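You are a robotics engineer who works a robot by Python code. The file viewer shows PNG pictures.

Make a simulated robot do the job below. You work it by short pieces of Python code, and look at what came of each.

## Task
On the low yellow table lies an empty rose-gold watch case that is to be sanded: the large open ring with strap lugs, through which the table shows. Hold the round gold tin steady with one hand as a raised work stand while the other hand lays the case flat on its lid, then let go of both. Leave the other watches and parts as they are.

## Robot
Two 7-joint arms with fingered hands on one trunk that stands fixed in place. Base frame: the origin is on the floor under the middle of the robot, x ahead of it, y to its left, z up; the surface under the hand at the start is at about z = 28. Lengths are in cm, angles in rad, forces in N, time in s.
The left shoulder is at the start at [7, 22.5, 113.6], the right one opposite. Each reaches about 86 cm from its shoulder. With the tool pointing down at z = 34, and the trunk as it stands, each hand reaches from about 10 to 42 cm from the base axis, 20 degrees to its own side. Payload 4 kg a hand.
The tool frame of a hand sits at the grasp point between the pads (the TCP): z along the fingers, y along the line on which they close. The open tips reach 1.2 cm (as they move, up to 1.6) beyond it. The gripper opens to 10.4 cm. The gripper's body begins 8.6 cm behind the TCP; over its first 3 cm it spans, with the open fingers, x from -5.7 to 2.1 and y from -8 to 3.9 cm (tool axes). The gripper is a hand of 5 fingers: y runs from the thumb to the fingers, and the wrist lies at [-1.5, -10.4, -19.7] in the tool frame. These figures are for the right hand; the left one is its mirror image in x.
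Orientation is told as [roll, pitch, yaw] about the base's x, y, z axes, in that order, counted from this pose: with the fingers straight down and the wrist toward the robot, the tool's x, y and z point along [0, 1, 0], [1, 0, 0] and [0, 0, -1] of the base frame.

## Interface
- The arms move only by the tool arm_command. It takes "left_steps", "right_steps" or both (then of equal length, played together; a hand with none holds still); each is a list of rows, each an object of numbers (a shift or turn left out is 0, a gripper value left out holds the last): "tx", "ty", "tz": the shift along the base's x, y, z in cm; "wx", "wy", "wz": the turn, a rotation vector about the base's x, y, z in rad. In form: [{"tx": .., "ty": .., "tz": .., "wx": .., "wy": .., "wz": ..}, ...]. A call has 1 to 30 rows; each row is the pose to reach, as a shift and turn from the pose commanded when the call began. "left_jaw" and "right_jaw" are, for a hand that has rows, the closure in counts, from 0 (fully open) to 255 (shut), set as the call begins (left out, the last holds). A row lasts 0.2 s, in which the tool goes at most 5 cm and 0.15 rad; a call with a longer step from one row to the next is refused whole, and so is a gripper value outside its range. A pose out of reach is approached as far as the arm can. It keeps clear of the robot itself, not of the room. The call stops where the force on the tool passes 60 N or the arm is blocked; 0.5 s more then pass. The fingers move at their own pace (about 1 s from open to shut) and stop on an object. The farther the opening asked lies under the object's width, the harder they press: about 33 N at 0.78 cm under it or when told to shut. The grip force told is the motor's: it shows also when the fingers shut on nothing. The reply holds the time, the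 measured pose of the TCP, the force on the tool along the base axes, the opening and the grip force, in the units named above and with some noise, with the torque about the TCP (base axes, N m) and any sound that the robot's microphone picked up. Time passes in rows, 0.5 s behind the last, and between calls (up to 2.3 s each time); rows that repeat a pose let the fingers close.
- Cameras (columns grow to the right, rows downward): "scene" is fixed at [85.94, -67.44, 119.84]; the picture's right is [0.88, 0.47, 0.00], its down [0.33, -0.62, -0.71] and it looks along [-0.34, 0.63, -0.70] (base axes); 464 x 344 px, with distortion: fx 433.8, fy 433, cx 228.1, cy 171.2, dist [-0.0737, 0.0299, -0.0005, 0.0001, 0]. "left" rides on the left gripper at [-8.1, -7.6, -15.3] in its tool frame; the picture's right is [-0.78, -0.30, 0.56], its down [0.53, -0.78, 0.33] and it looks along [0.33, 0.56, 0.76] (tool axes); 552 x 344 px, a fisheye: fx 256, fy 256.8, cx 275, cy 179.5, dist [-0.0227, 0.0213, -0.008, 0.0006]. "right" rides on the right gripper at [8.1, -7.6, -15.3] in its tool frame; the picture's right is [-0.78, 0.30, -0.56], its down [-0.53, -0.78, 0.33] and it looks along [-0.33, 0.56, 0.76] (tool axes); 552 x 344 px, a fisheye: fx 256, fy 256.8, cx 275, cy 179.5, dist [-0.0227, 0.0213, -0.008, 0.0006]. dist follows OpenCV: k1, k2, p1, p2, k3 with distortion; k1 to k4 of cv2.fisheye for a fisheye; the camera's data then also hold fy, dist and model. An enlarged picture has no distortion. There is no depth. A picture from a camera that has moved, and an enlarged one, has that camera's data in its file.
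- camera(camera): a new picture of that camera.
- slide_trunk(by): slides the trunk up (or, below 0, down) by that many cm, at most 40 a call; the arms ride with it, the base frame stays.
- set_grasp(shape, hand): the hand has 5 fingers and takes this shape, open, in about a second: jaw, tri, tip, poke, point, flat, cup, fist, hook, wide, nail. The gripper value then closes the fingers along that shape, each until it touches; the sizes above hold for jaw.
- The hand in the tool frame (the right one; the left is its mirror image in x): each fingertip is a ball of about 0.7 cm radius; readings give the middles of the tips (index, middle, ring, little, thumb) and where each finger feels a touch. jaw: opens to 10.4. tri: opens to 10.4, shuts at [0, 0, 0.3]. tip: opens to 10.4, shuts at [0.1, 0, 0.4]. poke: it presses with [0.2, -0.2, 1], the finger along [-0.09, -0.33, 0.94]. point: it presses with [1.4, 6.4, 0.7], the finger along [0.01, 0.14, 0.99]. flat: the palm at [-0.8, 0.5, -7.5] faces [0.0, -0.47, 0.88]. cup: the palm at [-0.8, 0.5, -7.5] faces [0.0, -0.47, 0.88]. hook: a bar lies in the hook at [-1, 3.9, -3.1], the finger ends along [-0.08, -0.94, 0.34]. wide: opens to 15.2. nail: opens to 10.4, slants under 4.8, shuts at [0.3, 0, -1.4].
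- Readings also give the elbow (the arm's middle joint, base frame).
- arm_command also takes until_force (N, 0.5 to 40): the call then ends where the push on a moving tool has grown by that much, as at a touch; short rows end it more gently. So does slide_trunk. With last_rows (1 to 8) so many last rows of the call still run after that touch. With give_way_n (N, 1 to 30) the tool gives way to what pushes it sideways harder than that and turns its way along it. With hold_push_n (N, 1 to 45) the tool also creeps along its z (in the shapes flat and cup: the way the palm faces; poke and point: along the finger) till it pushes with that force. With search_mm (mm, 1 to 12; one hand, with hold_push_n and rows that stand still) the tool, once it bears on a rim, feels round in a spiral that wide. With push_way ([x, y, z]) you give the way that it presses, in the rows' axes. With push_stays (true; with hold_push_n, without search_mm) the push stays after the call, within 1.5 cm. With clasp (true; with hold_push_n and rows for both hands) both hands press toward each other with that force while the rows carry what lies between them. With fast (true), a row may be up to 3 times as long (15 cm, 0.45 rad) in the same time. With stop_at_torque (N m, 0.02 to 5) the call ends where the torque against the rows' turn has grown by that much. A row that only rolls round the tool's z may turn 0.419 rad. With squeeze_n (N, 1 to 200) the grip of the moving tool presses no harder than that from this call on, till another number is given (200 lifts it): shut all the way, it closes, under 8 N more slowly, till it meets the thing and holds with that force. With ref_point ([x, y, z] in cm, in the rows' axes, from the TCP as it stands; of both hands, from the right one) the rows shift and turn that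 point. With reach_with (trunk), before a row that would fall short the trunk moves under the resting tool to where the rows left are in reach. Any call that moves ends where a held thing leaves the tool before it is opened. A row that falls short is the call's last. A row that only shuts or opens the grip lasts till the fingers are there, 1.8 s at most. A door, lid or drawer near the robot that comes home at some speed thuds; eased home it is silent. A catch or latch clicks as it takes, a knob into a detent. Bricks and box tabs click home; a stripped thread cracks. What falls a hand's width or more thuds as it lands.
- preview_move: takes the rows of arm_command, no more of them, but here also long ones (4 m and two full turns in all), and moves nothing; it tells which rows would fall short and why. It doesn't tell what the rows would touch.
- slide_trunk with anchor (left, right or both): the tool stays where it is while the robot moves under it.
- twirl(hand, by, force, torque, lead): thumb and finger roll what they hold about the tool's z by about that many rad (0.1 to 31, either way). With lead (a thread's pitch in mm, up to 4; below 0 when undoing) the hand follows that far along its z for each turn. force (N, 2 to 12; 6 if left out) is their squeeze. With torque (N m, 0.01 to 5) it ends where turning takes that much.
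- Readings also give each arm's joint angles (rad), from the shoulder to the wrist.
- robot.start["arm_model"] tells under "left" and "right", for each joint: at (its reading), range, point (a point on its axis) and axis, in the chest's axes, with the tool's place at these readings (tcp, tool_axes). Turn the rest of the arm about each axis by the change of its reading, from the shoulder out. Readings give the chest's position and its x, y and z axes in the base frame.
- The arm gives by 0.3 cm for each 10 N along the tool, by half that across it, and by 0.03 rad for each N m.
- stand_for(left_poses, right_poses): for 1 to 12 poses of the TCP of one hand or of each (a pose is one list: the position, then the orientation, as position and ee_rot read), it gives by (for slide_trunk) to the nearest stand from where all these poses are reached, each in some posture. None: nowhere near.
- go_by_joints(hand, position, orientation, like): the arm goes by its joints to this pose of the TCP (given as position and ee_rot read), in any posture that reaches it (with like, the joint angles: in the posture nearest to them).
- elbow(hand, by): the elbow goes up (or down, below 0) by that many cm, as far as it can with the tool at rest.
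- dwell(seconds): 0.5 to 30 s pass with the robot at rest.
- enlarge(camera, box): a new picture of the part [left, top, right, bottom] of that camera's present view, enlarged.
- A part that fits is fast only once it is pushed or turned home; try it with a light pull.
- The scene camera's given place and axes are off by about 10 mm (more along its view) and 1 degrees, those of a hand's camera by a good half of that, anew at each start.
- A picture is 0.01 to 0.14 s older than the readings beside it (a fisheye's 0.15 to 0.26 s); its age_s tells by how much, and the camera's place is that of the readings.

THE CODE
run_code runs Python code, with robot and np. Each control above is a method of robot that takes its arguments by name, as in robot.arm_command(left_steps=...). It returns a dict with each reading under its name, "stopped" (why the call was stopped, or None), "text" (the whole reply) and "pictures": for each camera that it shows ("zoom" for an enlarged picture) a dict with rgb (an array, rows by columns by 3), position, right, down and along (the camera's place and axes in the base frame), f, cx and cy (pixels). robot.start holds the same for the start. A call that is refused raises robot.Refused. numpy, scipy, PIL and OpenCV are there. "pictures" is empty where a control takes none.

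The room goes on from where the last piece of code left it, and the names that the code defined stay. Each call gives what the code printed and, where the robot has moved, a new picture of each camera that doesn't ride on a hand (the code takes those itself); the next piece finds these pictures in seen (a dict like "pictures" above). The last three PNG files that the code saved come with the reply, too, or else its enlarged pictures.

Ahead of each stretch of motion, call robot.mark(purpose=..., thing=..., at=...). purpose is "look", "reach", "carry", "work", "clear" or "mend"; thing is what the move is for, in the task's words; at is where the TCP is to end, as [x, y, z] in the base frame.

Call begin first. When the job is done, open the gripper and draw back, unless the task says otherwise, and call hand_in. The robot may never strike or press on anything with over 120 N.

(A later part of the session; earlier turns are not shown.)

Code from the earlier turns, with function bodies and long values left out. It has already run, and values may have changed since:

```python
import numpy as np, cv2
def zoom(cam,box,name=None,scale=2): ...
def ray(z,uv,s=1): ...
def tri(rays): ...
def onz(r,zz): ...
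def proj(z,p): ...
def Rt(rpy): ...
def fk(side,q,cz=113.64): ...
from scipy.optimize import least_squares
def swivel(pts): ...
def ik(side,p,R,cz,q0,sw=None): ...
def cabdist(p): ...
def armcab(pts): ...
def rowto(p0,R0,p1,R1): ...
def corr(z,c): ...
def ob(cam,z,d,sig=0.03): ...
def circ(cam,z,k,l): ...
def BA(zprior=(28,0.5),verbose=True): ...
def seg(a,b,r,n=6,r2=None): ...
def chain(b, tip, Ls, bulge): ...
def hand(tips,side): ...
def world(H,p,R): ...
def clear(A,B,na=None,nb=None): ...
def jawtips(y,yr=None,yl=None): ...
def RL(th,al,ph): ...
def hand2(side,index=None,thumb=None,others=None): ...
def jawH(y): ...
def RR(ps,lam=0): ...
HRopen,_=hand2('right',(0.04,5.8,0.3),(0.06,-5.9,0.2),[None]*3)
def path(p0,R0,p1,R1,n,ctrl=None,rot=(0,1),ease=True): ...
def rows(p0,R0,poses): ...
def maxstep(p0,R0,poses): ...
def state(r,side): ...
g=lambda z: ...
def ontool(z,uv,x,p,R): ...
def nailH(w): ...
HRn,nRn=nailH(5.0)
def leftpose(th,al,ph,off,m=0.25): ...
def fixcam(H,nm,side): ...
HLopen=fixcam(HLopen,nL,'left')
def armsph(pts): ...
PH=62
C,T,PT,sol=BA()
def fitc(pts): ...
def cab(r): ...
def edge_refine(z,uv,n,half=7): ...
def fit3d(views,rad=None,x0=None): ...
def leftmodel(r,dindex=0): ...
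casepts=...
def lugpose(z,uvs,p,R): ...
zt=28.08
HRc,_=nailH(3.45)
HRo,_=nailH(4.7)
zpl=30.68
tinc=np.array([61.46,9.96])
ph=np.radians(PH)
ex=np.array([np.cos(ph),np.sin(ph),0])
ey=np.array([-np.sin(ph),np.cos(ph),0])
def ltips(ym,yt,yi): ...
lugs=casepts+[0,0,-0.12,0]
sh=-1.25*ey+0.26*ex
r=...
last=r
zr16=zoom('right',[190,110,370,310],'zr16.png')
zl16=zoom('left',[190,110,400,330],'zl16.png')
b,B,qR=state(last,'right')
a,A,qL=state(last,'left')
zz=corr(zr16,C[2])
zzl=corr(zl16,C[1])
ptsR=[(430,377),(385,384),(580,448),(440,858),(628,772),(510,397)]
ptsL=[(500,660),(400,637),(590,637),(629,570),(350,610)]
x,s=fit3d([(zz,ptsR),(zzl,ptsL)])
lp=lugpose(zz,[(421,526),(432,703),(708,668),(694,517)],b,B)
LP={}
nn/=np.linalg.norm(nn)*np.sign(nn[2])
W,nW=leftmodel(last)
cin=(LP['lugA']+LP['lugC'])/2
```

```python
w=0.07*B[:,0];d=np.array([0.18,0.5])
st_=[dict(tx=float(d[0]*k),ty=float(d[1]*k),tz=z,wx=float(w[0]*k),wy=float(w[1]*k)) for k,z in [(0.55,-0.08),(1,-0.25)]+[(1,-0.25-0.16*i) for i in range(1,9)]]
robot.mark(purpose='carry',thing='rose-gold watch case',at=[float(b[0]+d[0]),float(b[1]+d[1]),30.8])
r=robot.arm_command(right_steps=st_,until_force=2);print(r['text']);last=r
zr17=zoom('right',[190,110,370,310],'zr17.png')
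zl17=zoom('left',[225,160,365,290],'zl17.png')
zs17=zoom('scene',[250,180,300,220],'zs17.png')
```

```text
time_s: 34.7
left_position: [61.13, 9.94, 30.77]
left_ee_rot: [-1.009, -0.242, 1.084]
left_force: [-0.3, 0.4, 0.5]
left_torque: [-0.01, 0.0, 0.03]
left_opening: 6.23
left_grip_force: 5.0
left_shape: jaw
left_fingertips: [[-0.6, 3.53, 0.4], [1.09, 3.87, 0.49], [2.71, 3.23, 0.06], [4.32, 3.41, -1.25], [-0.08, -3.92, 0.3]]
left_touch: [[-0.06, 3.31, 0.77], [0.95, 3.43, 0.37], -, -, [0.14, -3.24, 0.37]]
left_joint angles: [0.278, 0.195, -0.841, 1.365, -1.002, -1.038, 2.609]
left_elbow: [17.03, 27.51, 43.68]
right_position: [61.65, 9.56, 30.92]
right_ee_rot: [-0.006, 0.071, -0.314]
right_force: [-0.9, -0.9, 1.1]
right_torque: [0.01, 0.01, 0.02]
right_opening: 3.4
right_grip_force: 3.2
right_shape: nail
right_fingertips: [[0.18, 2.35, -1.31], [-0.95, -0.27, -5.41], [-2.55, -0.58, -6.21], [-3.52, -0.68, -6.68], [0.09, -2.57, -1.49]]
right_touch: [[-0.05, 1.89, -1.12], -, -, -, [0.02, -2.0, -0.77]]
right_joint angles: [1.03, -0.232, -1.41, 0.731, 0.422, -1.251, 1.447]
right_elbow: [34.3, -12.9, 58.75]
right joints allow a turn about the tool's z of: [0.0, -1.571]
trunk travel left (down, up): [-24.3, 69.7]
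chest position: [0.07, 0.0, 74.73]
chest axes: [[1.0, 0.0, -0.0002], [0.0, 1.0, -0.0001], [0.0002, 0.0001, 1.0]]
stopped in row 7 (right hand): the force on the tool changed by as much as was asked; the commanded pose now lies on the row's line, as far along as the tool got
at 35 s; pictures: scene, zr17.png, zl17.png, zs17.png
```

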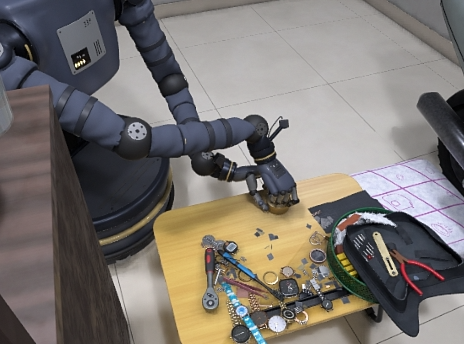

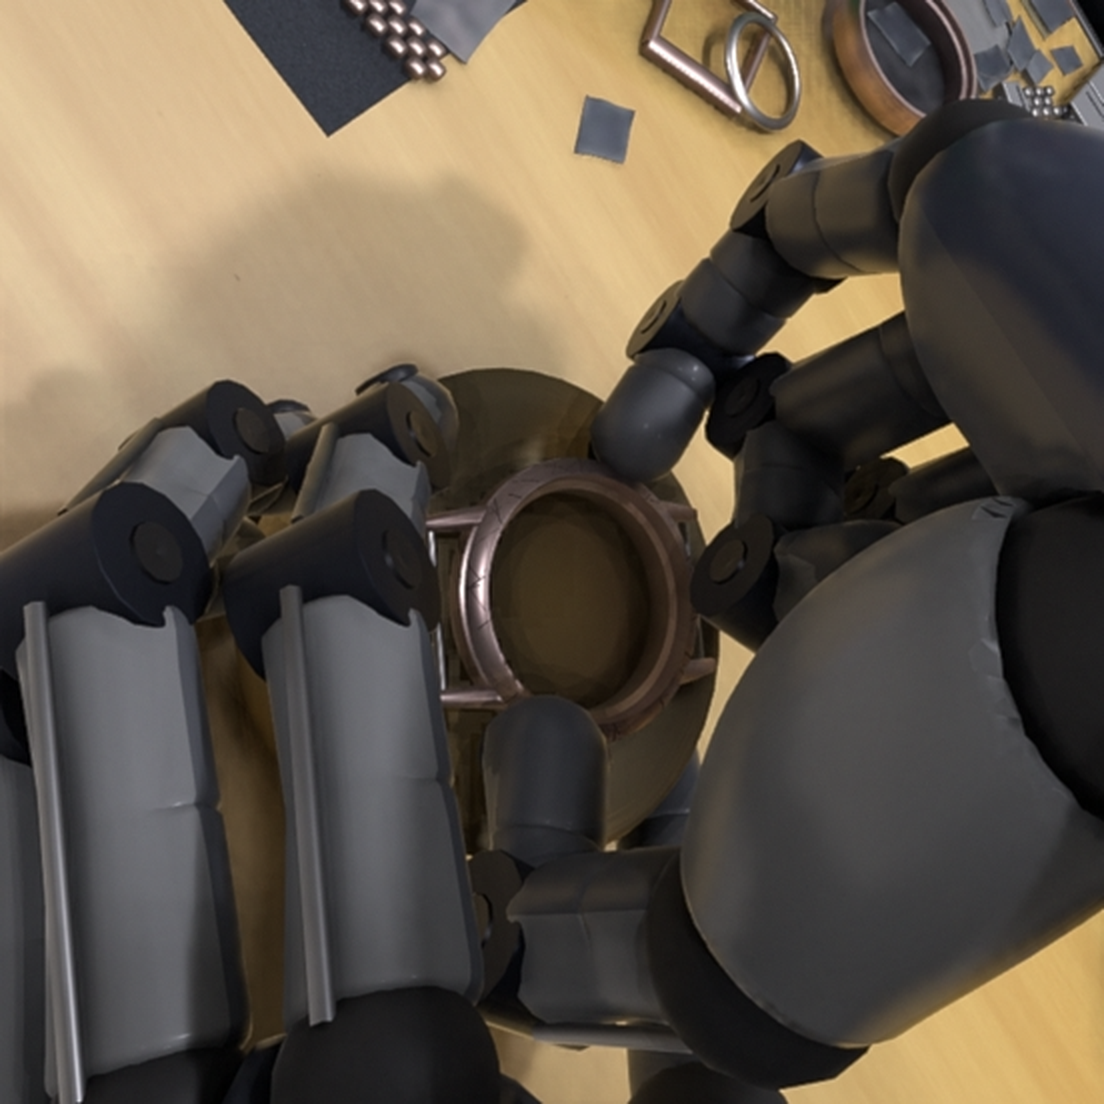

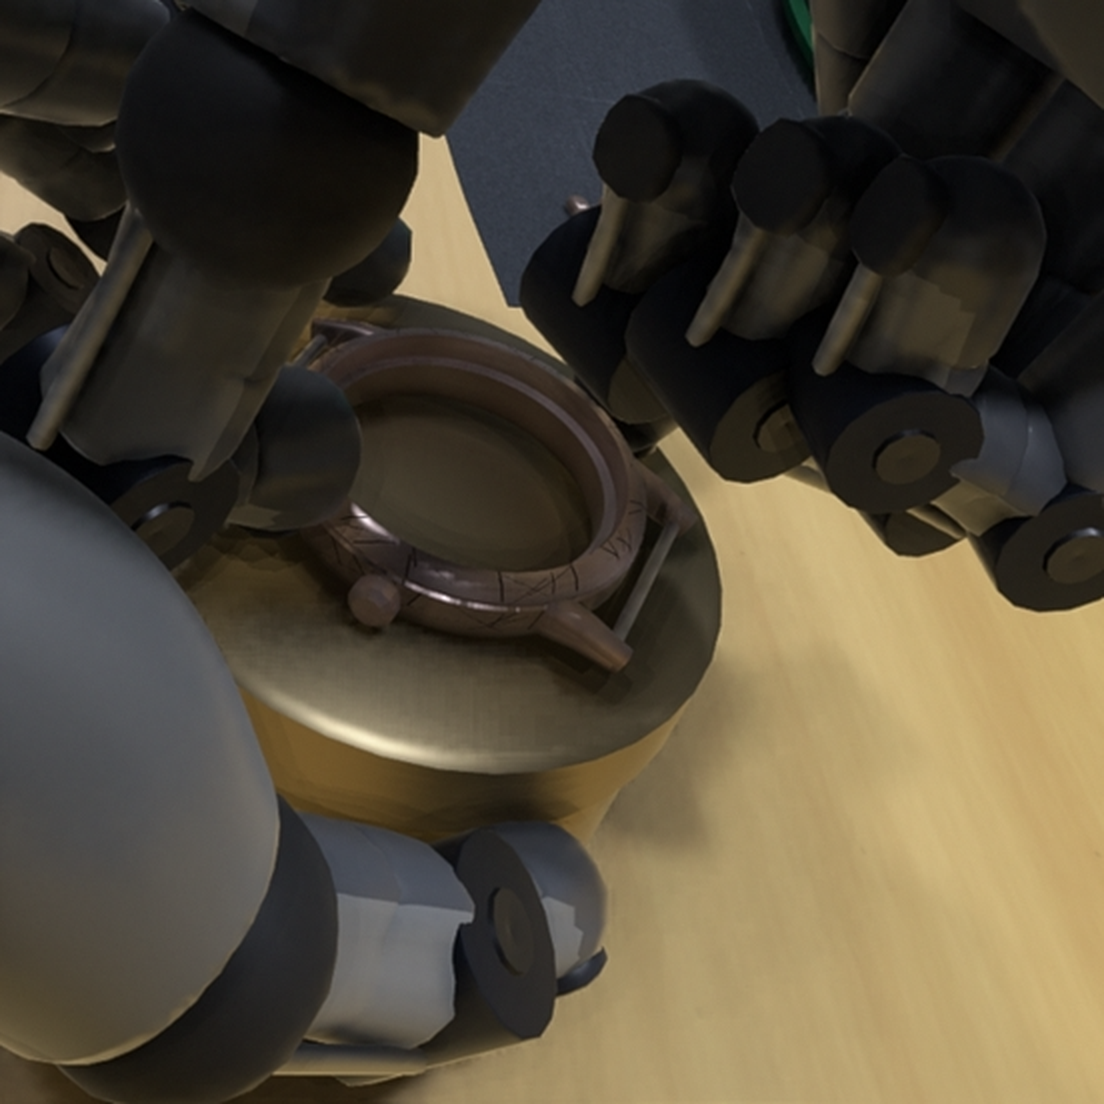

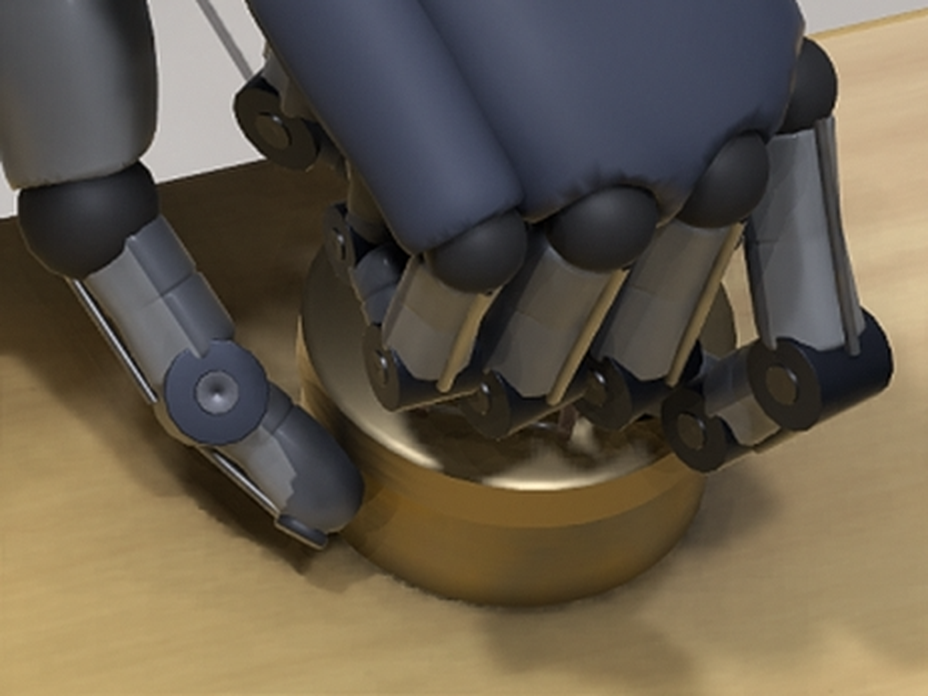

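```python
b,B,qR=state(last,'right');a,A,qL=state(last,'left')
zz=corr(zr17,C[2]);zzl=corr(zl17,C[1])
for nm,u1,u2 in (('lugC',(714,665),(627,661)),('lugD',(697,513),(690,520)),('lugA',(424,523),(314,326))):
    p,e=tri([ray(zz,u1,2),ray(zzl,u2,2)]);LP[nm]=p;print(nm,p,np.array(e))
nn=np.cross(LP['lugD']-LP['lugC'],LP['lugA']-LP['lugC']);nn/=np.linalg.norm(nn)*np.sign(nn[2]);cin=(LP['lugA']+LP['lugC'])/2;print('normal',np.degrees(nn[:2]),'centre',cin)
x,s=fit3d([(zz,[(490,368),(590,394),(718,650),(660,805),(680,485)]),(zzl,[(520,774),(350,748),(660,728),(721,600),(470,312),(250,692)])]);print(x[:3],np.degrees(x[3:5]),x[5],s)
W,nW=leftmodel(last);HRo,_=nailH(4.6)
ring=np.array([np.r_[cin+1.72*np.array([np.cos(t),np.sin(t),0])+[0,0,0.05],0.3] for t in np.linspace(0,6.28,37)])
end=np.array([67,7.0,38.0]);Re=RR(-18)
PR=[(b,B),(b,B),(b+[0.05,-0.02,0.55],B),(b+[0.2,-0.08,1.2],B)]+path(b+[0.2,-0.08,1.2],B,end,Re,5,ctrl=[b+[2.5,-1.2,3.2]])
q=qR.copy()
for pp,Rq in PR:
    q,e=ik('right',pp,Rq,74.8,q,-1.15);pb=fk('right',q,74.8)[2];WR=world(HRo,pp,Rq);c=clear(W,WR,nW,nRn)
    print(pp,round(e,2),'hands',float(c[0]),c[1:],'case %.2f Lhand-Rarm %.1f cab %.1f'%(clear(ring,WR),clear(W,armsph(pb)),armcab(pb)))
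print(robot.preview_move(right_steps=rows(b,B,PR))['text'])
```

```text
lugC [61.12  7.06 31.62] [0.02 0.02]
lugD [63.28  7.63 31.77] [0.01 0.01]
lugA [62.2  12.12 31.62] [0. 0.]
normal [-4.37  0.95] centre [61.66  9.59 31.62]
[61.57  9.92 31.17] [ 0.18 -2.31] 3.4396807172066985 0.025164463689198467
[61.65  9.56 30.92] 0.0 hands 1.09 ('palm', 'thumb') case 0.44 Lhand-Rarm 3.4 cab 13.8
[61.65  9.56 30.92] 0.0 hands 1.09 ('palm', 'thumb') case 0.44 Lhand-Rarm 3.4 cab 13.8
[61.7   9.54 31.47] 0.0 hands 0.99 ('palm', 'thumb') case 0.71 Lhand-Rarm 3.8 cab 13.6
[61.85  9.48 32.12] 0.0 hands 0.88 ('palm', 'thumb') case 1.24 Lhand-Rarm 4.3 cab 13.4
[62.56  9.13 32.77] 0.0 hands 1.34 ('palm', 'thumb') case 1.65 Lhand-Rarm 4.9 cab 13.3
[63.66  8.6  33.89] 0.0 hands 2.03 ('index', 'thumb') case 2.81 Lhand-Rarm 5.8 cab 13.0
[64.93  7.99 35.35] 0.0 hands 3.19 ('index', 'thumb') case 4.22 Lhand-Rarm 7.0 cab 12.7
[66.15  7.41 36.86] 0.0 hands 4.68 ('index', 'thumb') case 5.58 Lhand-Rarm 8.4 cab 12.5
[67.  7. 38.] 0.0 hands 5.89 ('index', 'thumb') case 6.77 Lhand-Rarm 9.4 cab 12.3
every row is in reach
right fingertips at the last pose, as now bent (base frame): [[69.3, 6.5, 39.5], [66.4, 6.3, 43.5], [65.6, 4.9, 44.3], [65.1, 3.9, 44.8], [64.6, 8.0, 39.6]]
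at 35 s; pictures: scene
```

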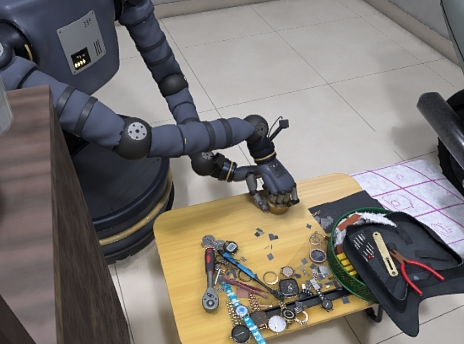

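```python
robot.mark(purpose='clear',thing='rose-gold watch case',at=[float(v) for v in end])
r=robot.arm_command(right_steps=[{'tx':0}],right_jaw=141)
print(r['stopped'],r['right_opening'],r.get('right_touch'),r['right_force'],r['left_grip_force'],r.get('left_touch'))
if r['right_opening']>4.3:
    r=robot.arm_command(right_steps=rows(b,B,PR[2:]))
print(r['text']);last=r;print(cab(r))
zl18=zoom('left',[225,160,365,290],'zl18.png')
zr18=zoom('right',[110,190,290,344],'zr18.png')
zs18=zoom('scene',[250,180,300,220],'zs18.png')
```

```text
None 4.62 None [0.5, -0.6, 0.3] 4.7 [[-0.16, 3.38, 0.74], [0.98, 3.37, 0.37], None, None, [0.11, -3.4, 0.53]]
time_s: 37.9
left_position: [61.13, 9.95, 30.75]
left_ee_rot: [-1.009, -0.244, 1.084]
left_force: [-1.0, 0.6, 0.5]
left_torque: [0.0, -0.03, 0.02]
left_opening: 6.23
left_grip_force: 4.8
left_shape: jaw
left_fingertips: [[-0.6, 3.53, 0.4], [1.09, 3.87, 0.49], [2.71, 3.23, 0.06], [4.32, 3.41, -1.25], [-0.08, -3.92, 0.3]]
left_touch: [[-0.08, 3.38, 0.68], [0.97, 3.4, 0.39], -, -, [0.07, -3.32, 0.47]]
left_joint angles: [0.278, 0.195, -0.841, 1.367, -1.002, -1.04, 2.608]
left_elbow: [17.25, 27.33, 43.55]
right_position: [67.07, 6.93, 38.16]
right_ee_rot: [0.003, 0.002, -0.312]
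right_force: [-0.7, -0.2, -0.7]
right_torque: [-0.01, -0.03, 0.0]
right_opening: 4.62
right_grip_force: 0.1
right_shape: nail
right_fingertips: [[0.14, 3.0, -1.44], [-0.96, -0.44, -4.65], [-2.51, -0.72, -5.41], [-3.68, -0.75, -6.25], [0.09, -3.12, -1.46]]
right_joint angles: [1.196, -0.175, -1.457, 0.75, 0.548, -1.255, 1.4]
right_elbow: [36.83, -14.82, 63.37]
right joints allow a turn about the tool's z of: [0.175, -1.571]
trunk travel left (down, up): [-24.3, 69.7]
chest position: [0.01, -0.11, 74.74]
chest axes: [[1.0, 0.0, -0.0002], [0.0, 1.0, 0.0], [0.0002, 0.0, 1.0]]
(np.float64(-1.27), np.float64(11.9))
at 38 s; pictures: scene, zl18.png, zr18.png, zs18.png
```

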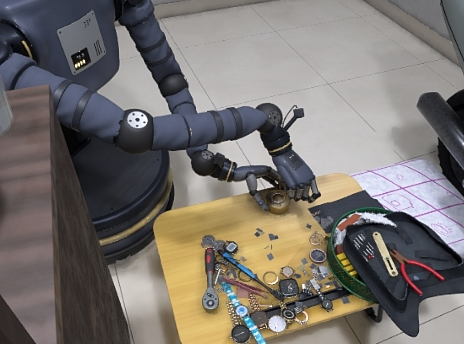

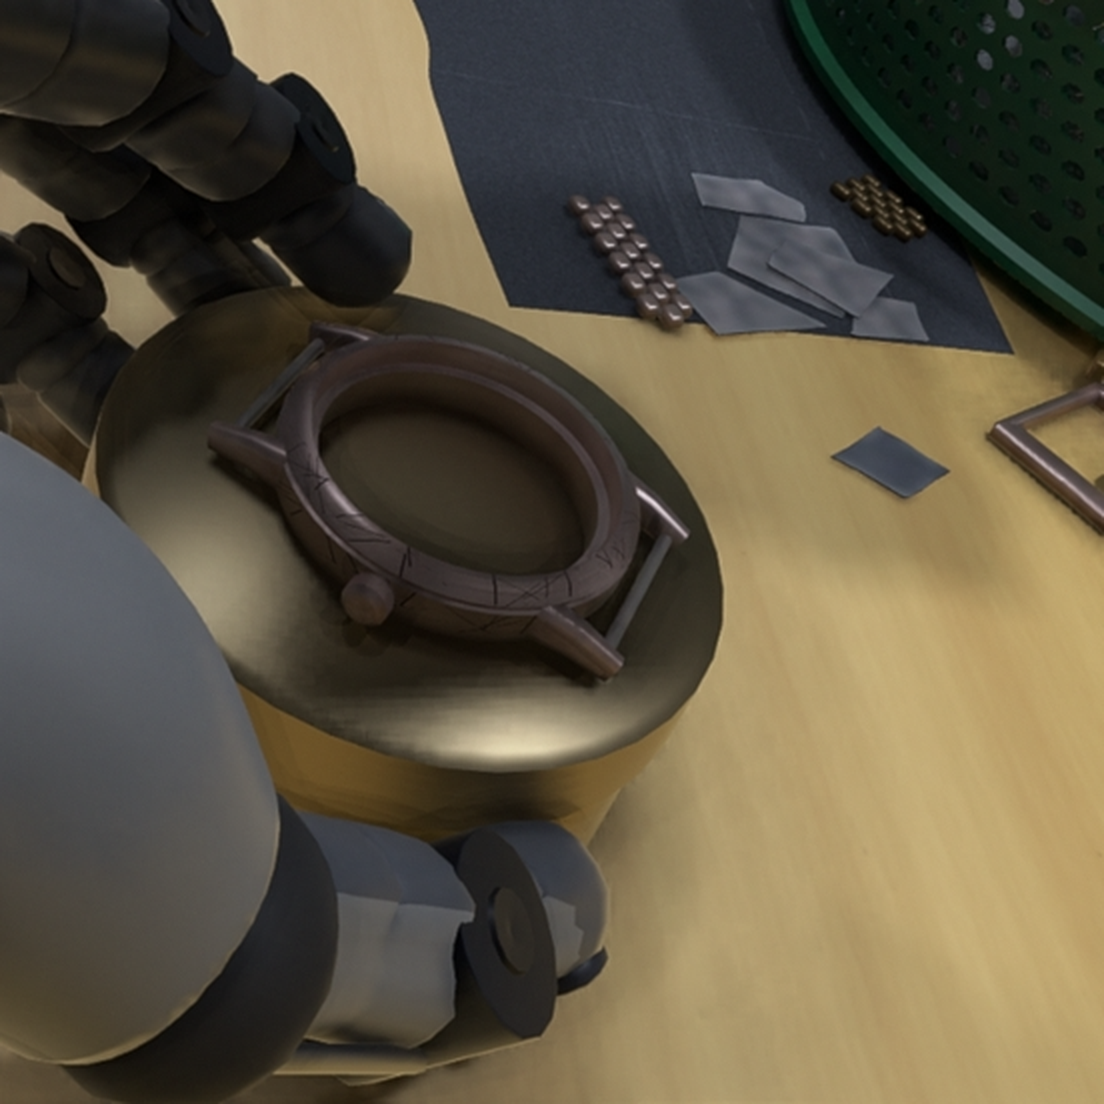

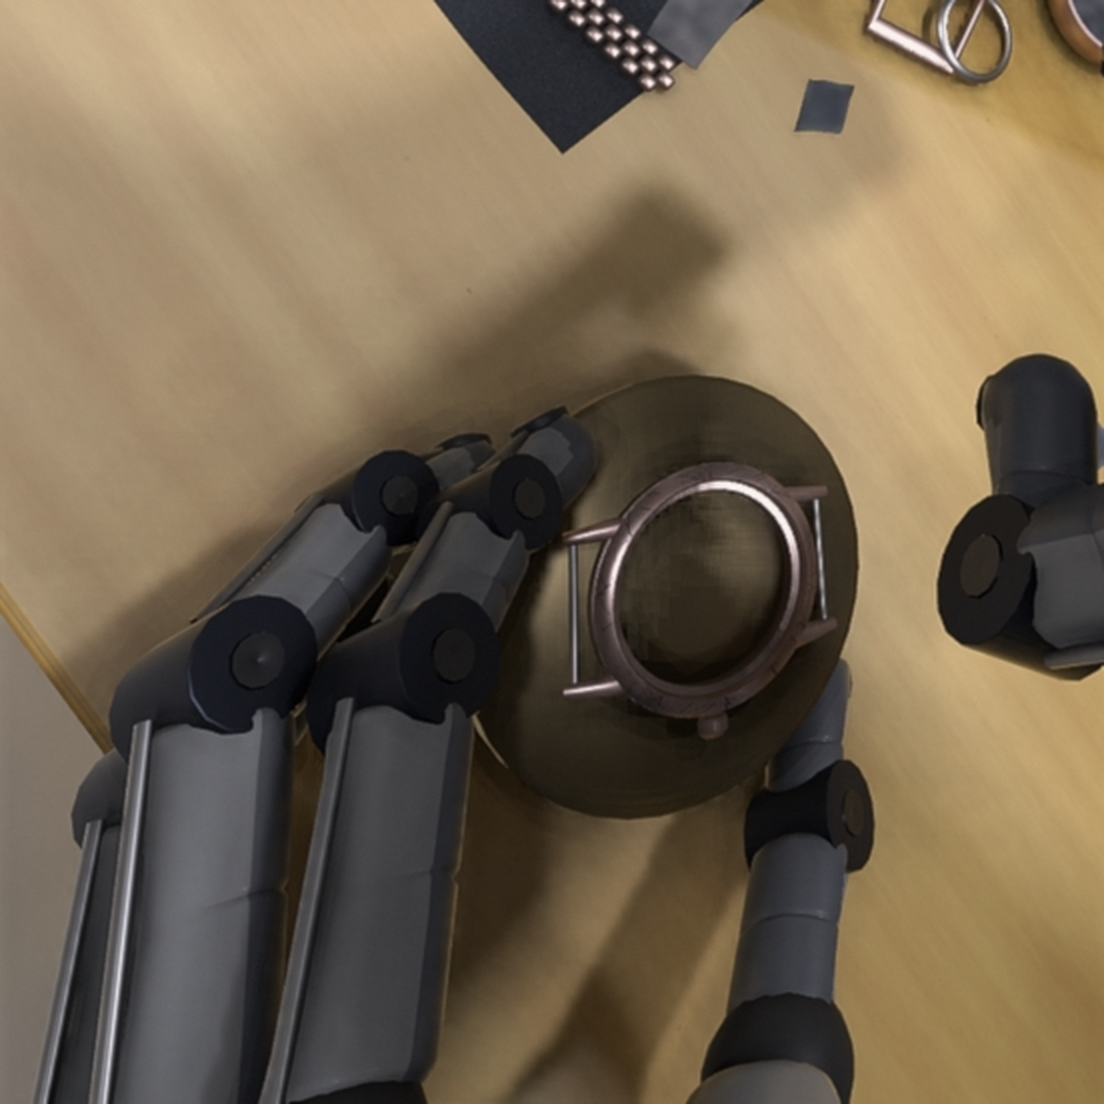

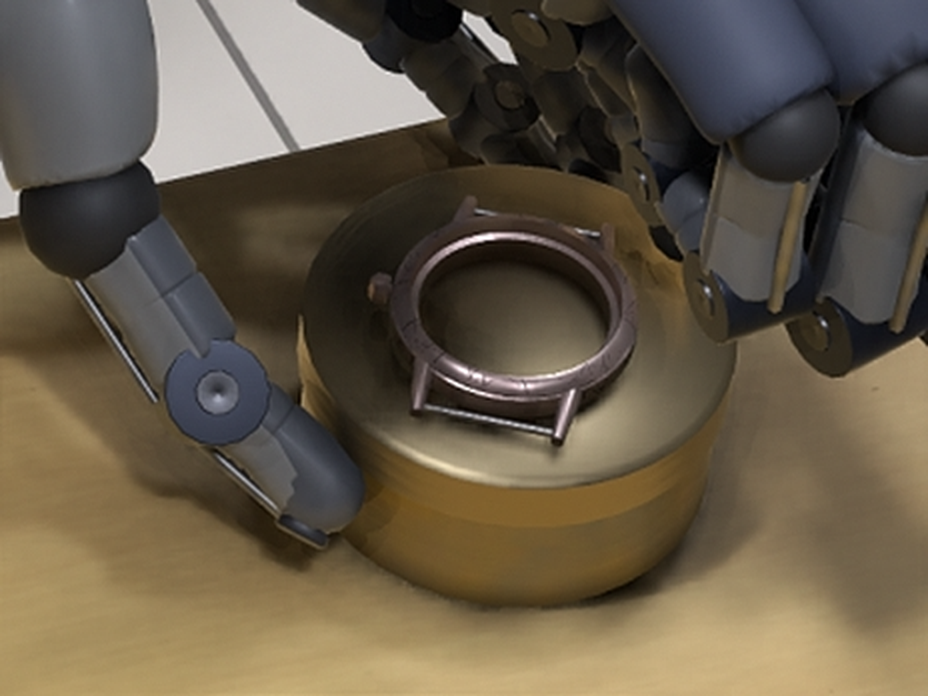

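```python
b,B,qR=state(last,'right');a,A,qL=state(last,'left')
endL=a+10*ey+[0,0,8];endR=b+[0,0.5,5.5]
PL=[(a,A)]*2+path(a,A,endL,A,6);PR=path(b,B,endR,B,8)
q=qR.copy();q2=qL.copy();ok=True
tinS=np.array([np.r_[np.array([61.57,9.95])+3.2*np.array([np.cos(t),np.sin(t)]),z,0.25] for z in (28.5,29.7,31) for t in np.linspace(0,6.28,40)])
for (pa,Ra),(pp,Rq) in zip(PL,PR):
    q,e=ik('right',pp,Rq,74.8,q,-1.35);pb=fk('right',q,74.8)[2];q2,e2=ik('left',pa,Ra,74.8,q2);WL=world(HLopen,pa,Ra)
    v=(clear(np.r_[WL,armsph(fk('left',q2,74.8)[2])],np.r_[world(HRopen,pp,Rq),armsph(pb)]),clear(WL,tinS),armcab(pb));print(pa,np.array(v),round(e,2),round(e2,2))
    ok&=v[0]>2 and v[1]>0.7 and v[2]>7
pv=robot.preview_move(left_steps=rows(a,A,PL),right_steps=rows(b,B,PR))['text'];print(pv.split('\n')[0],ok)
if ok and pv.startswith('every'):
    robot.mark(purpose='clear',thing='round gold tin',at=[float(v) for v in endL])
    r=robot.arm_command(left_steps=rows(a,A,PL),right_steps=rows(b,B,PR),left_jaw=0,right_jaw=0);print(r['text']);last=r;print(cab(r))
    zs19=zoom('scene',[250,180,300,220],'zs19.png')
    zs20=zoom('scene',[190,170,370,344],'zs20.png')
    zr19=zoom('right',[110,190,290,344],'zr19.png')
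```

```text
[61.13  9.95 30.75] [ 5.01  1.52 11.78] 0.0 0.0
[61.13  9.95 30.75] [ 5.26  1.52 11.66] 0.0 0.0
[60.07 10.52 31.71] [ 5.96  1.93 11.53] 0.0 0.0
[58.51 11.34 33.12] [ 6.87  2.61 11.41] 0.0 0.0
[56.72 12.3  34.75] [ 7.87  4.23 11.3 ] 0.0 0.0
[54.92 13.25 36.38] [ 8.91  6.31 11.22] 0.0 0.0
[53.36 14.08 37.79] [ 9.9   8.27 11.15] 0.0 0.0
[52.3  14.64 38.75] [10.7   9.66 11.11] 0.0 0.0
every row is in reach True
time_s: 40.0
left_position: [52.24, 14.57, 38.78]
left_ee_rot: [-1.007, -0.242, 1.084]
left_force: [1.0, 0.3, 0.2]
left_torque: [0.01, -0.01, -0.01]
left_opening: 9.7
left_grip_force: 0.0
left_shape: jaw
left_fingertips: [[-0.59, 5.91, 0.34], [1.18, 5.94, 0.41], [2.77, 5.83, -0.1], [4.3, 5.68, -1.9], [0.01, -5.89, 0.11]]
left_joint angles: [0.056, 0.424, -0.785, 1.939, -0.899, -1.204, 2.377]
left_elbow: [10.16, 34.84, 44.06]
right_position: [66.9, 7.57, 43.5]
right_ee_rot: [0.003, 0.002, -0.312]
right_force: [0.5, 0.4, -0.4]
right_torque: [-0.01, 0.02, 0.01]
right_opening: 10.27
right_grip_force: 0.1
right_shape: nail
right_fingertips: [[0.0, 5.91, 0.29], [-0.96, -0.44, -4.65], [-2.51, -0.72, -5.41], [-3.68, -0.75, -6.25], [0.04, -5.94, 0.13]]
right_joint angles: [1.297, -0.15, -1.473, 0.846, 0.642, -1.351, 1.407]
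right_elbow: [38.04, -15.74, 65.97]
left joints allow a turn about the tool's z of: [3.491, -1.571]
right joints allow a turn about the tool's z of: [0.349, -1.745]
trunk travel left (down, up): [-24.3, 69.7]
chest position: [0.01, -0.0, 74.67]
chest axes: [[1.0, 0.0, -0.0002], [0.0, 1.0, -0.0001], [0.0002, 0.0001, 1.0]]
(np.float64(-1.33), np.float64(11.1))
at 41 s; pictures: scene, zs19.png, zs20.png, zr19.png
```

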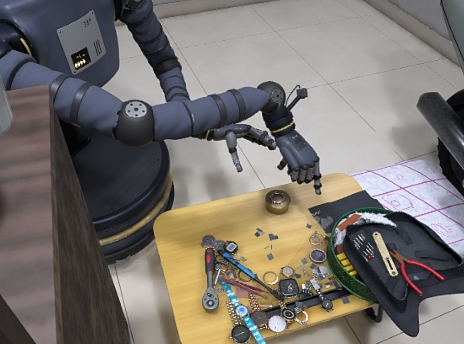

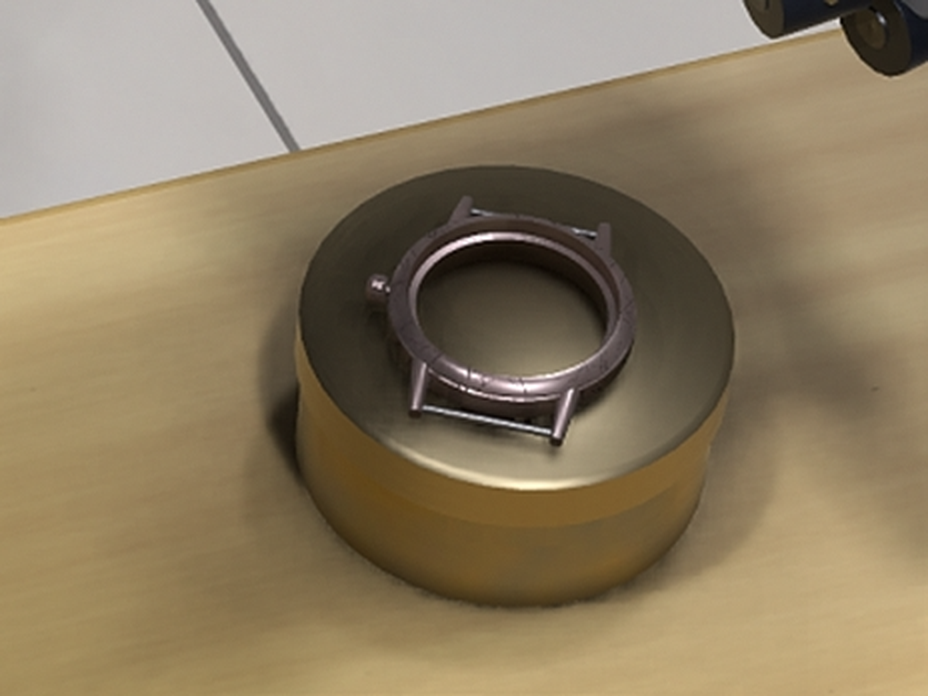

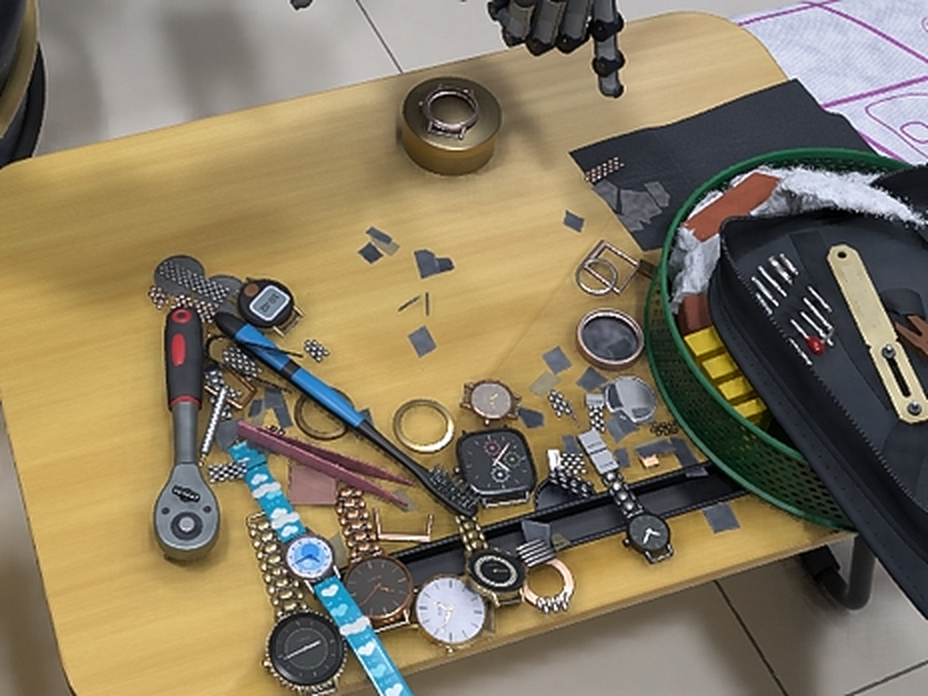

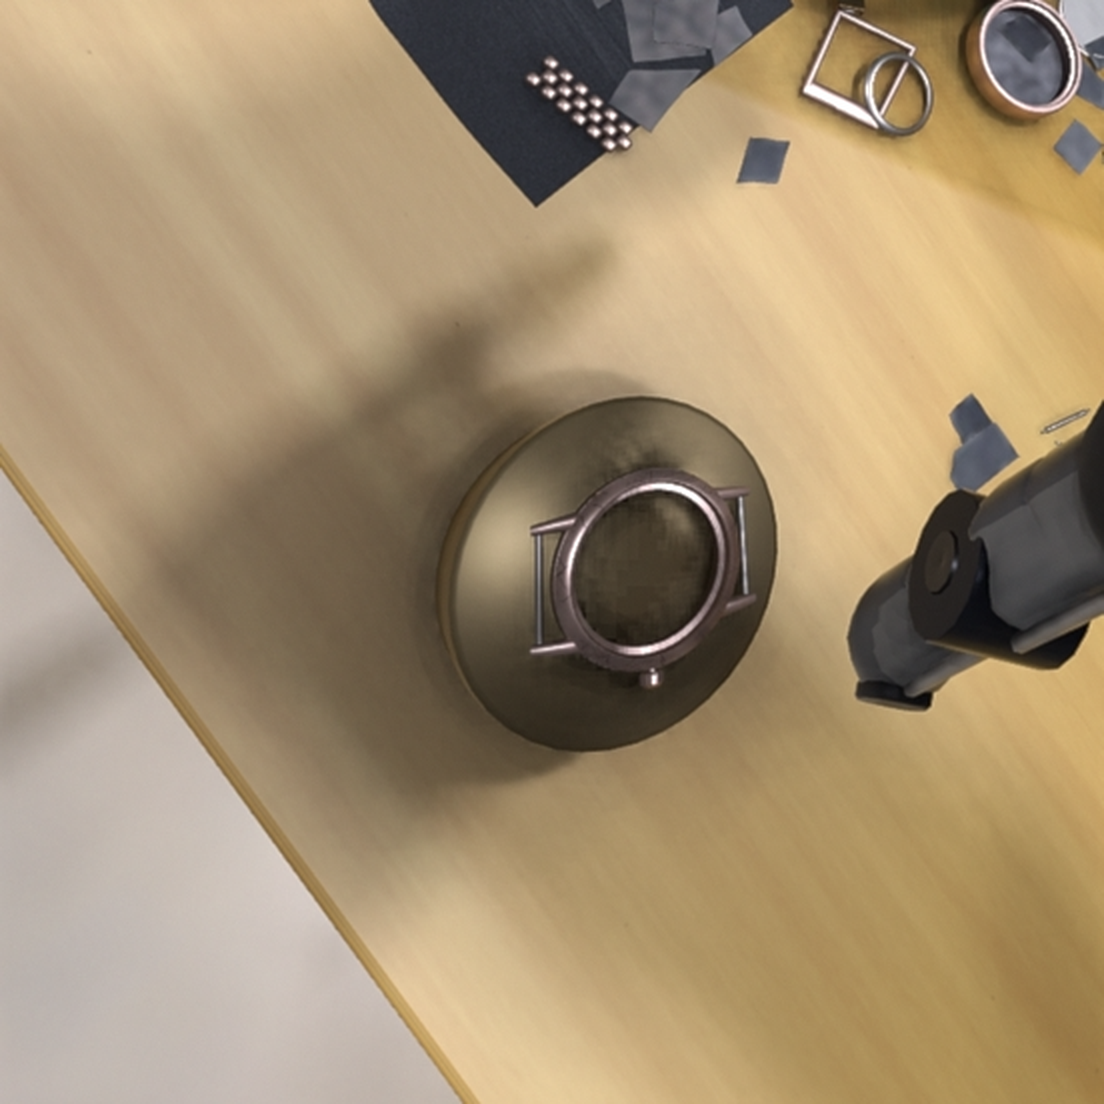

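Request:
hand_in()

```text
Handed in.
```

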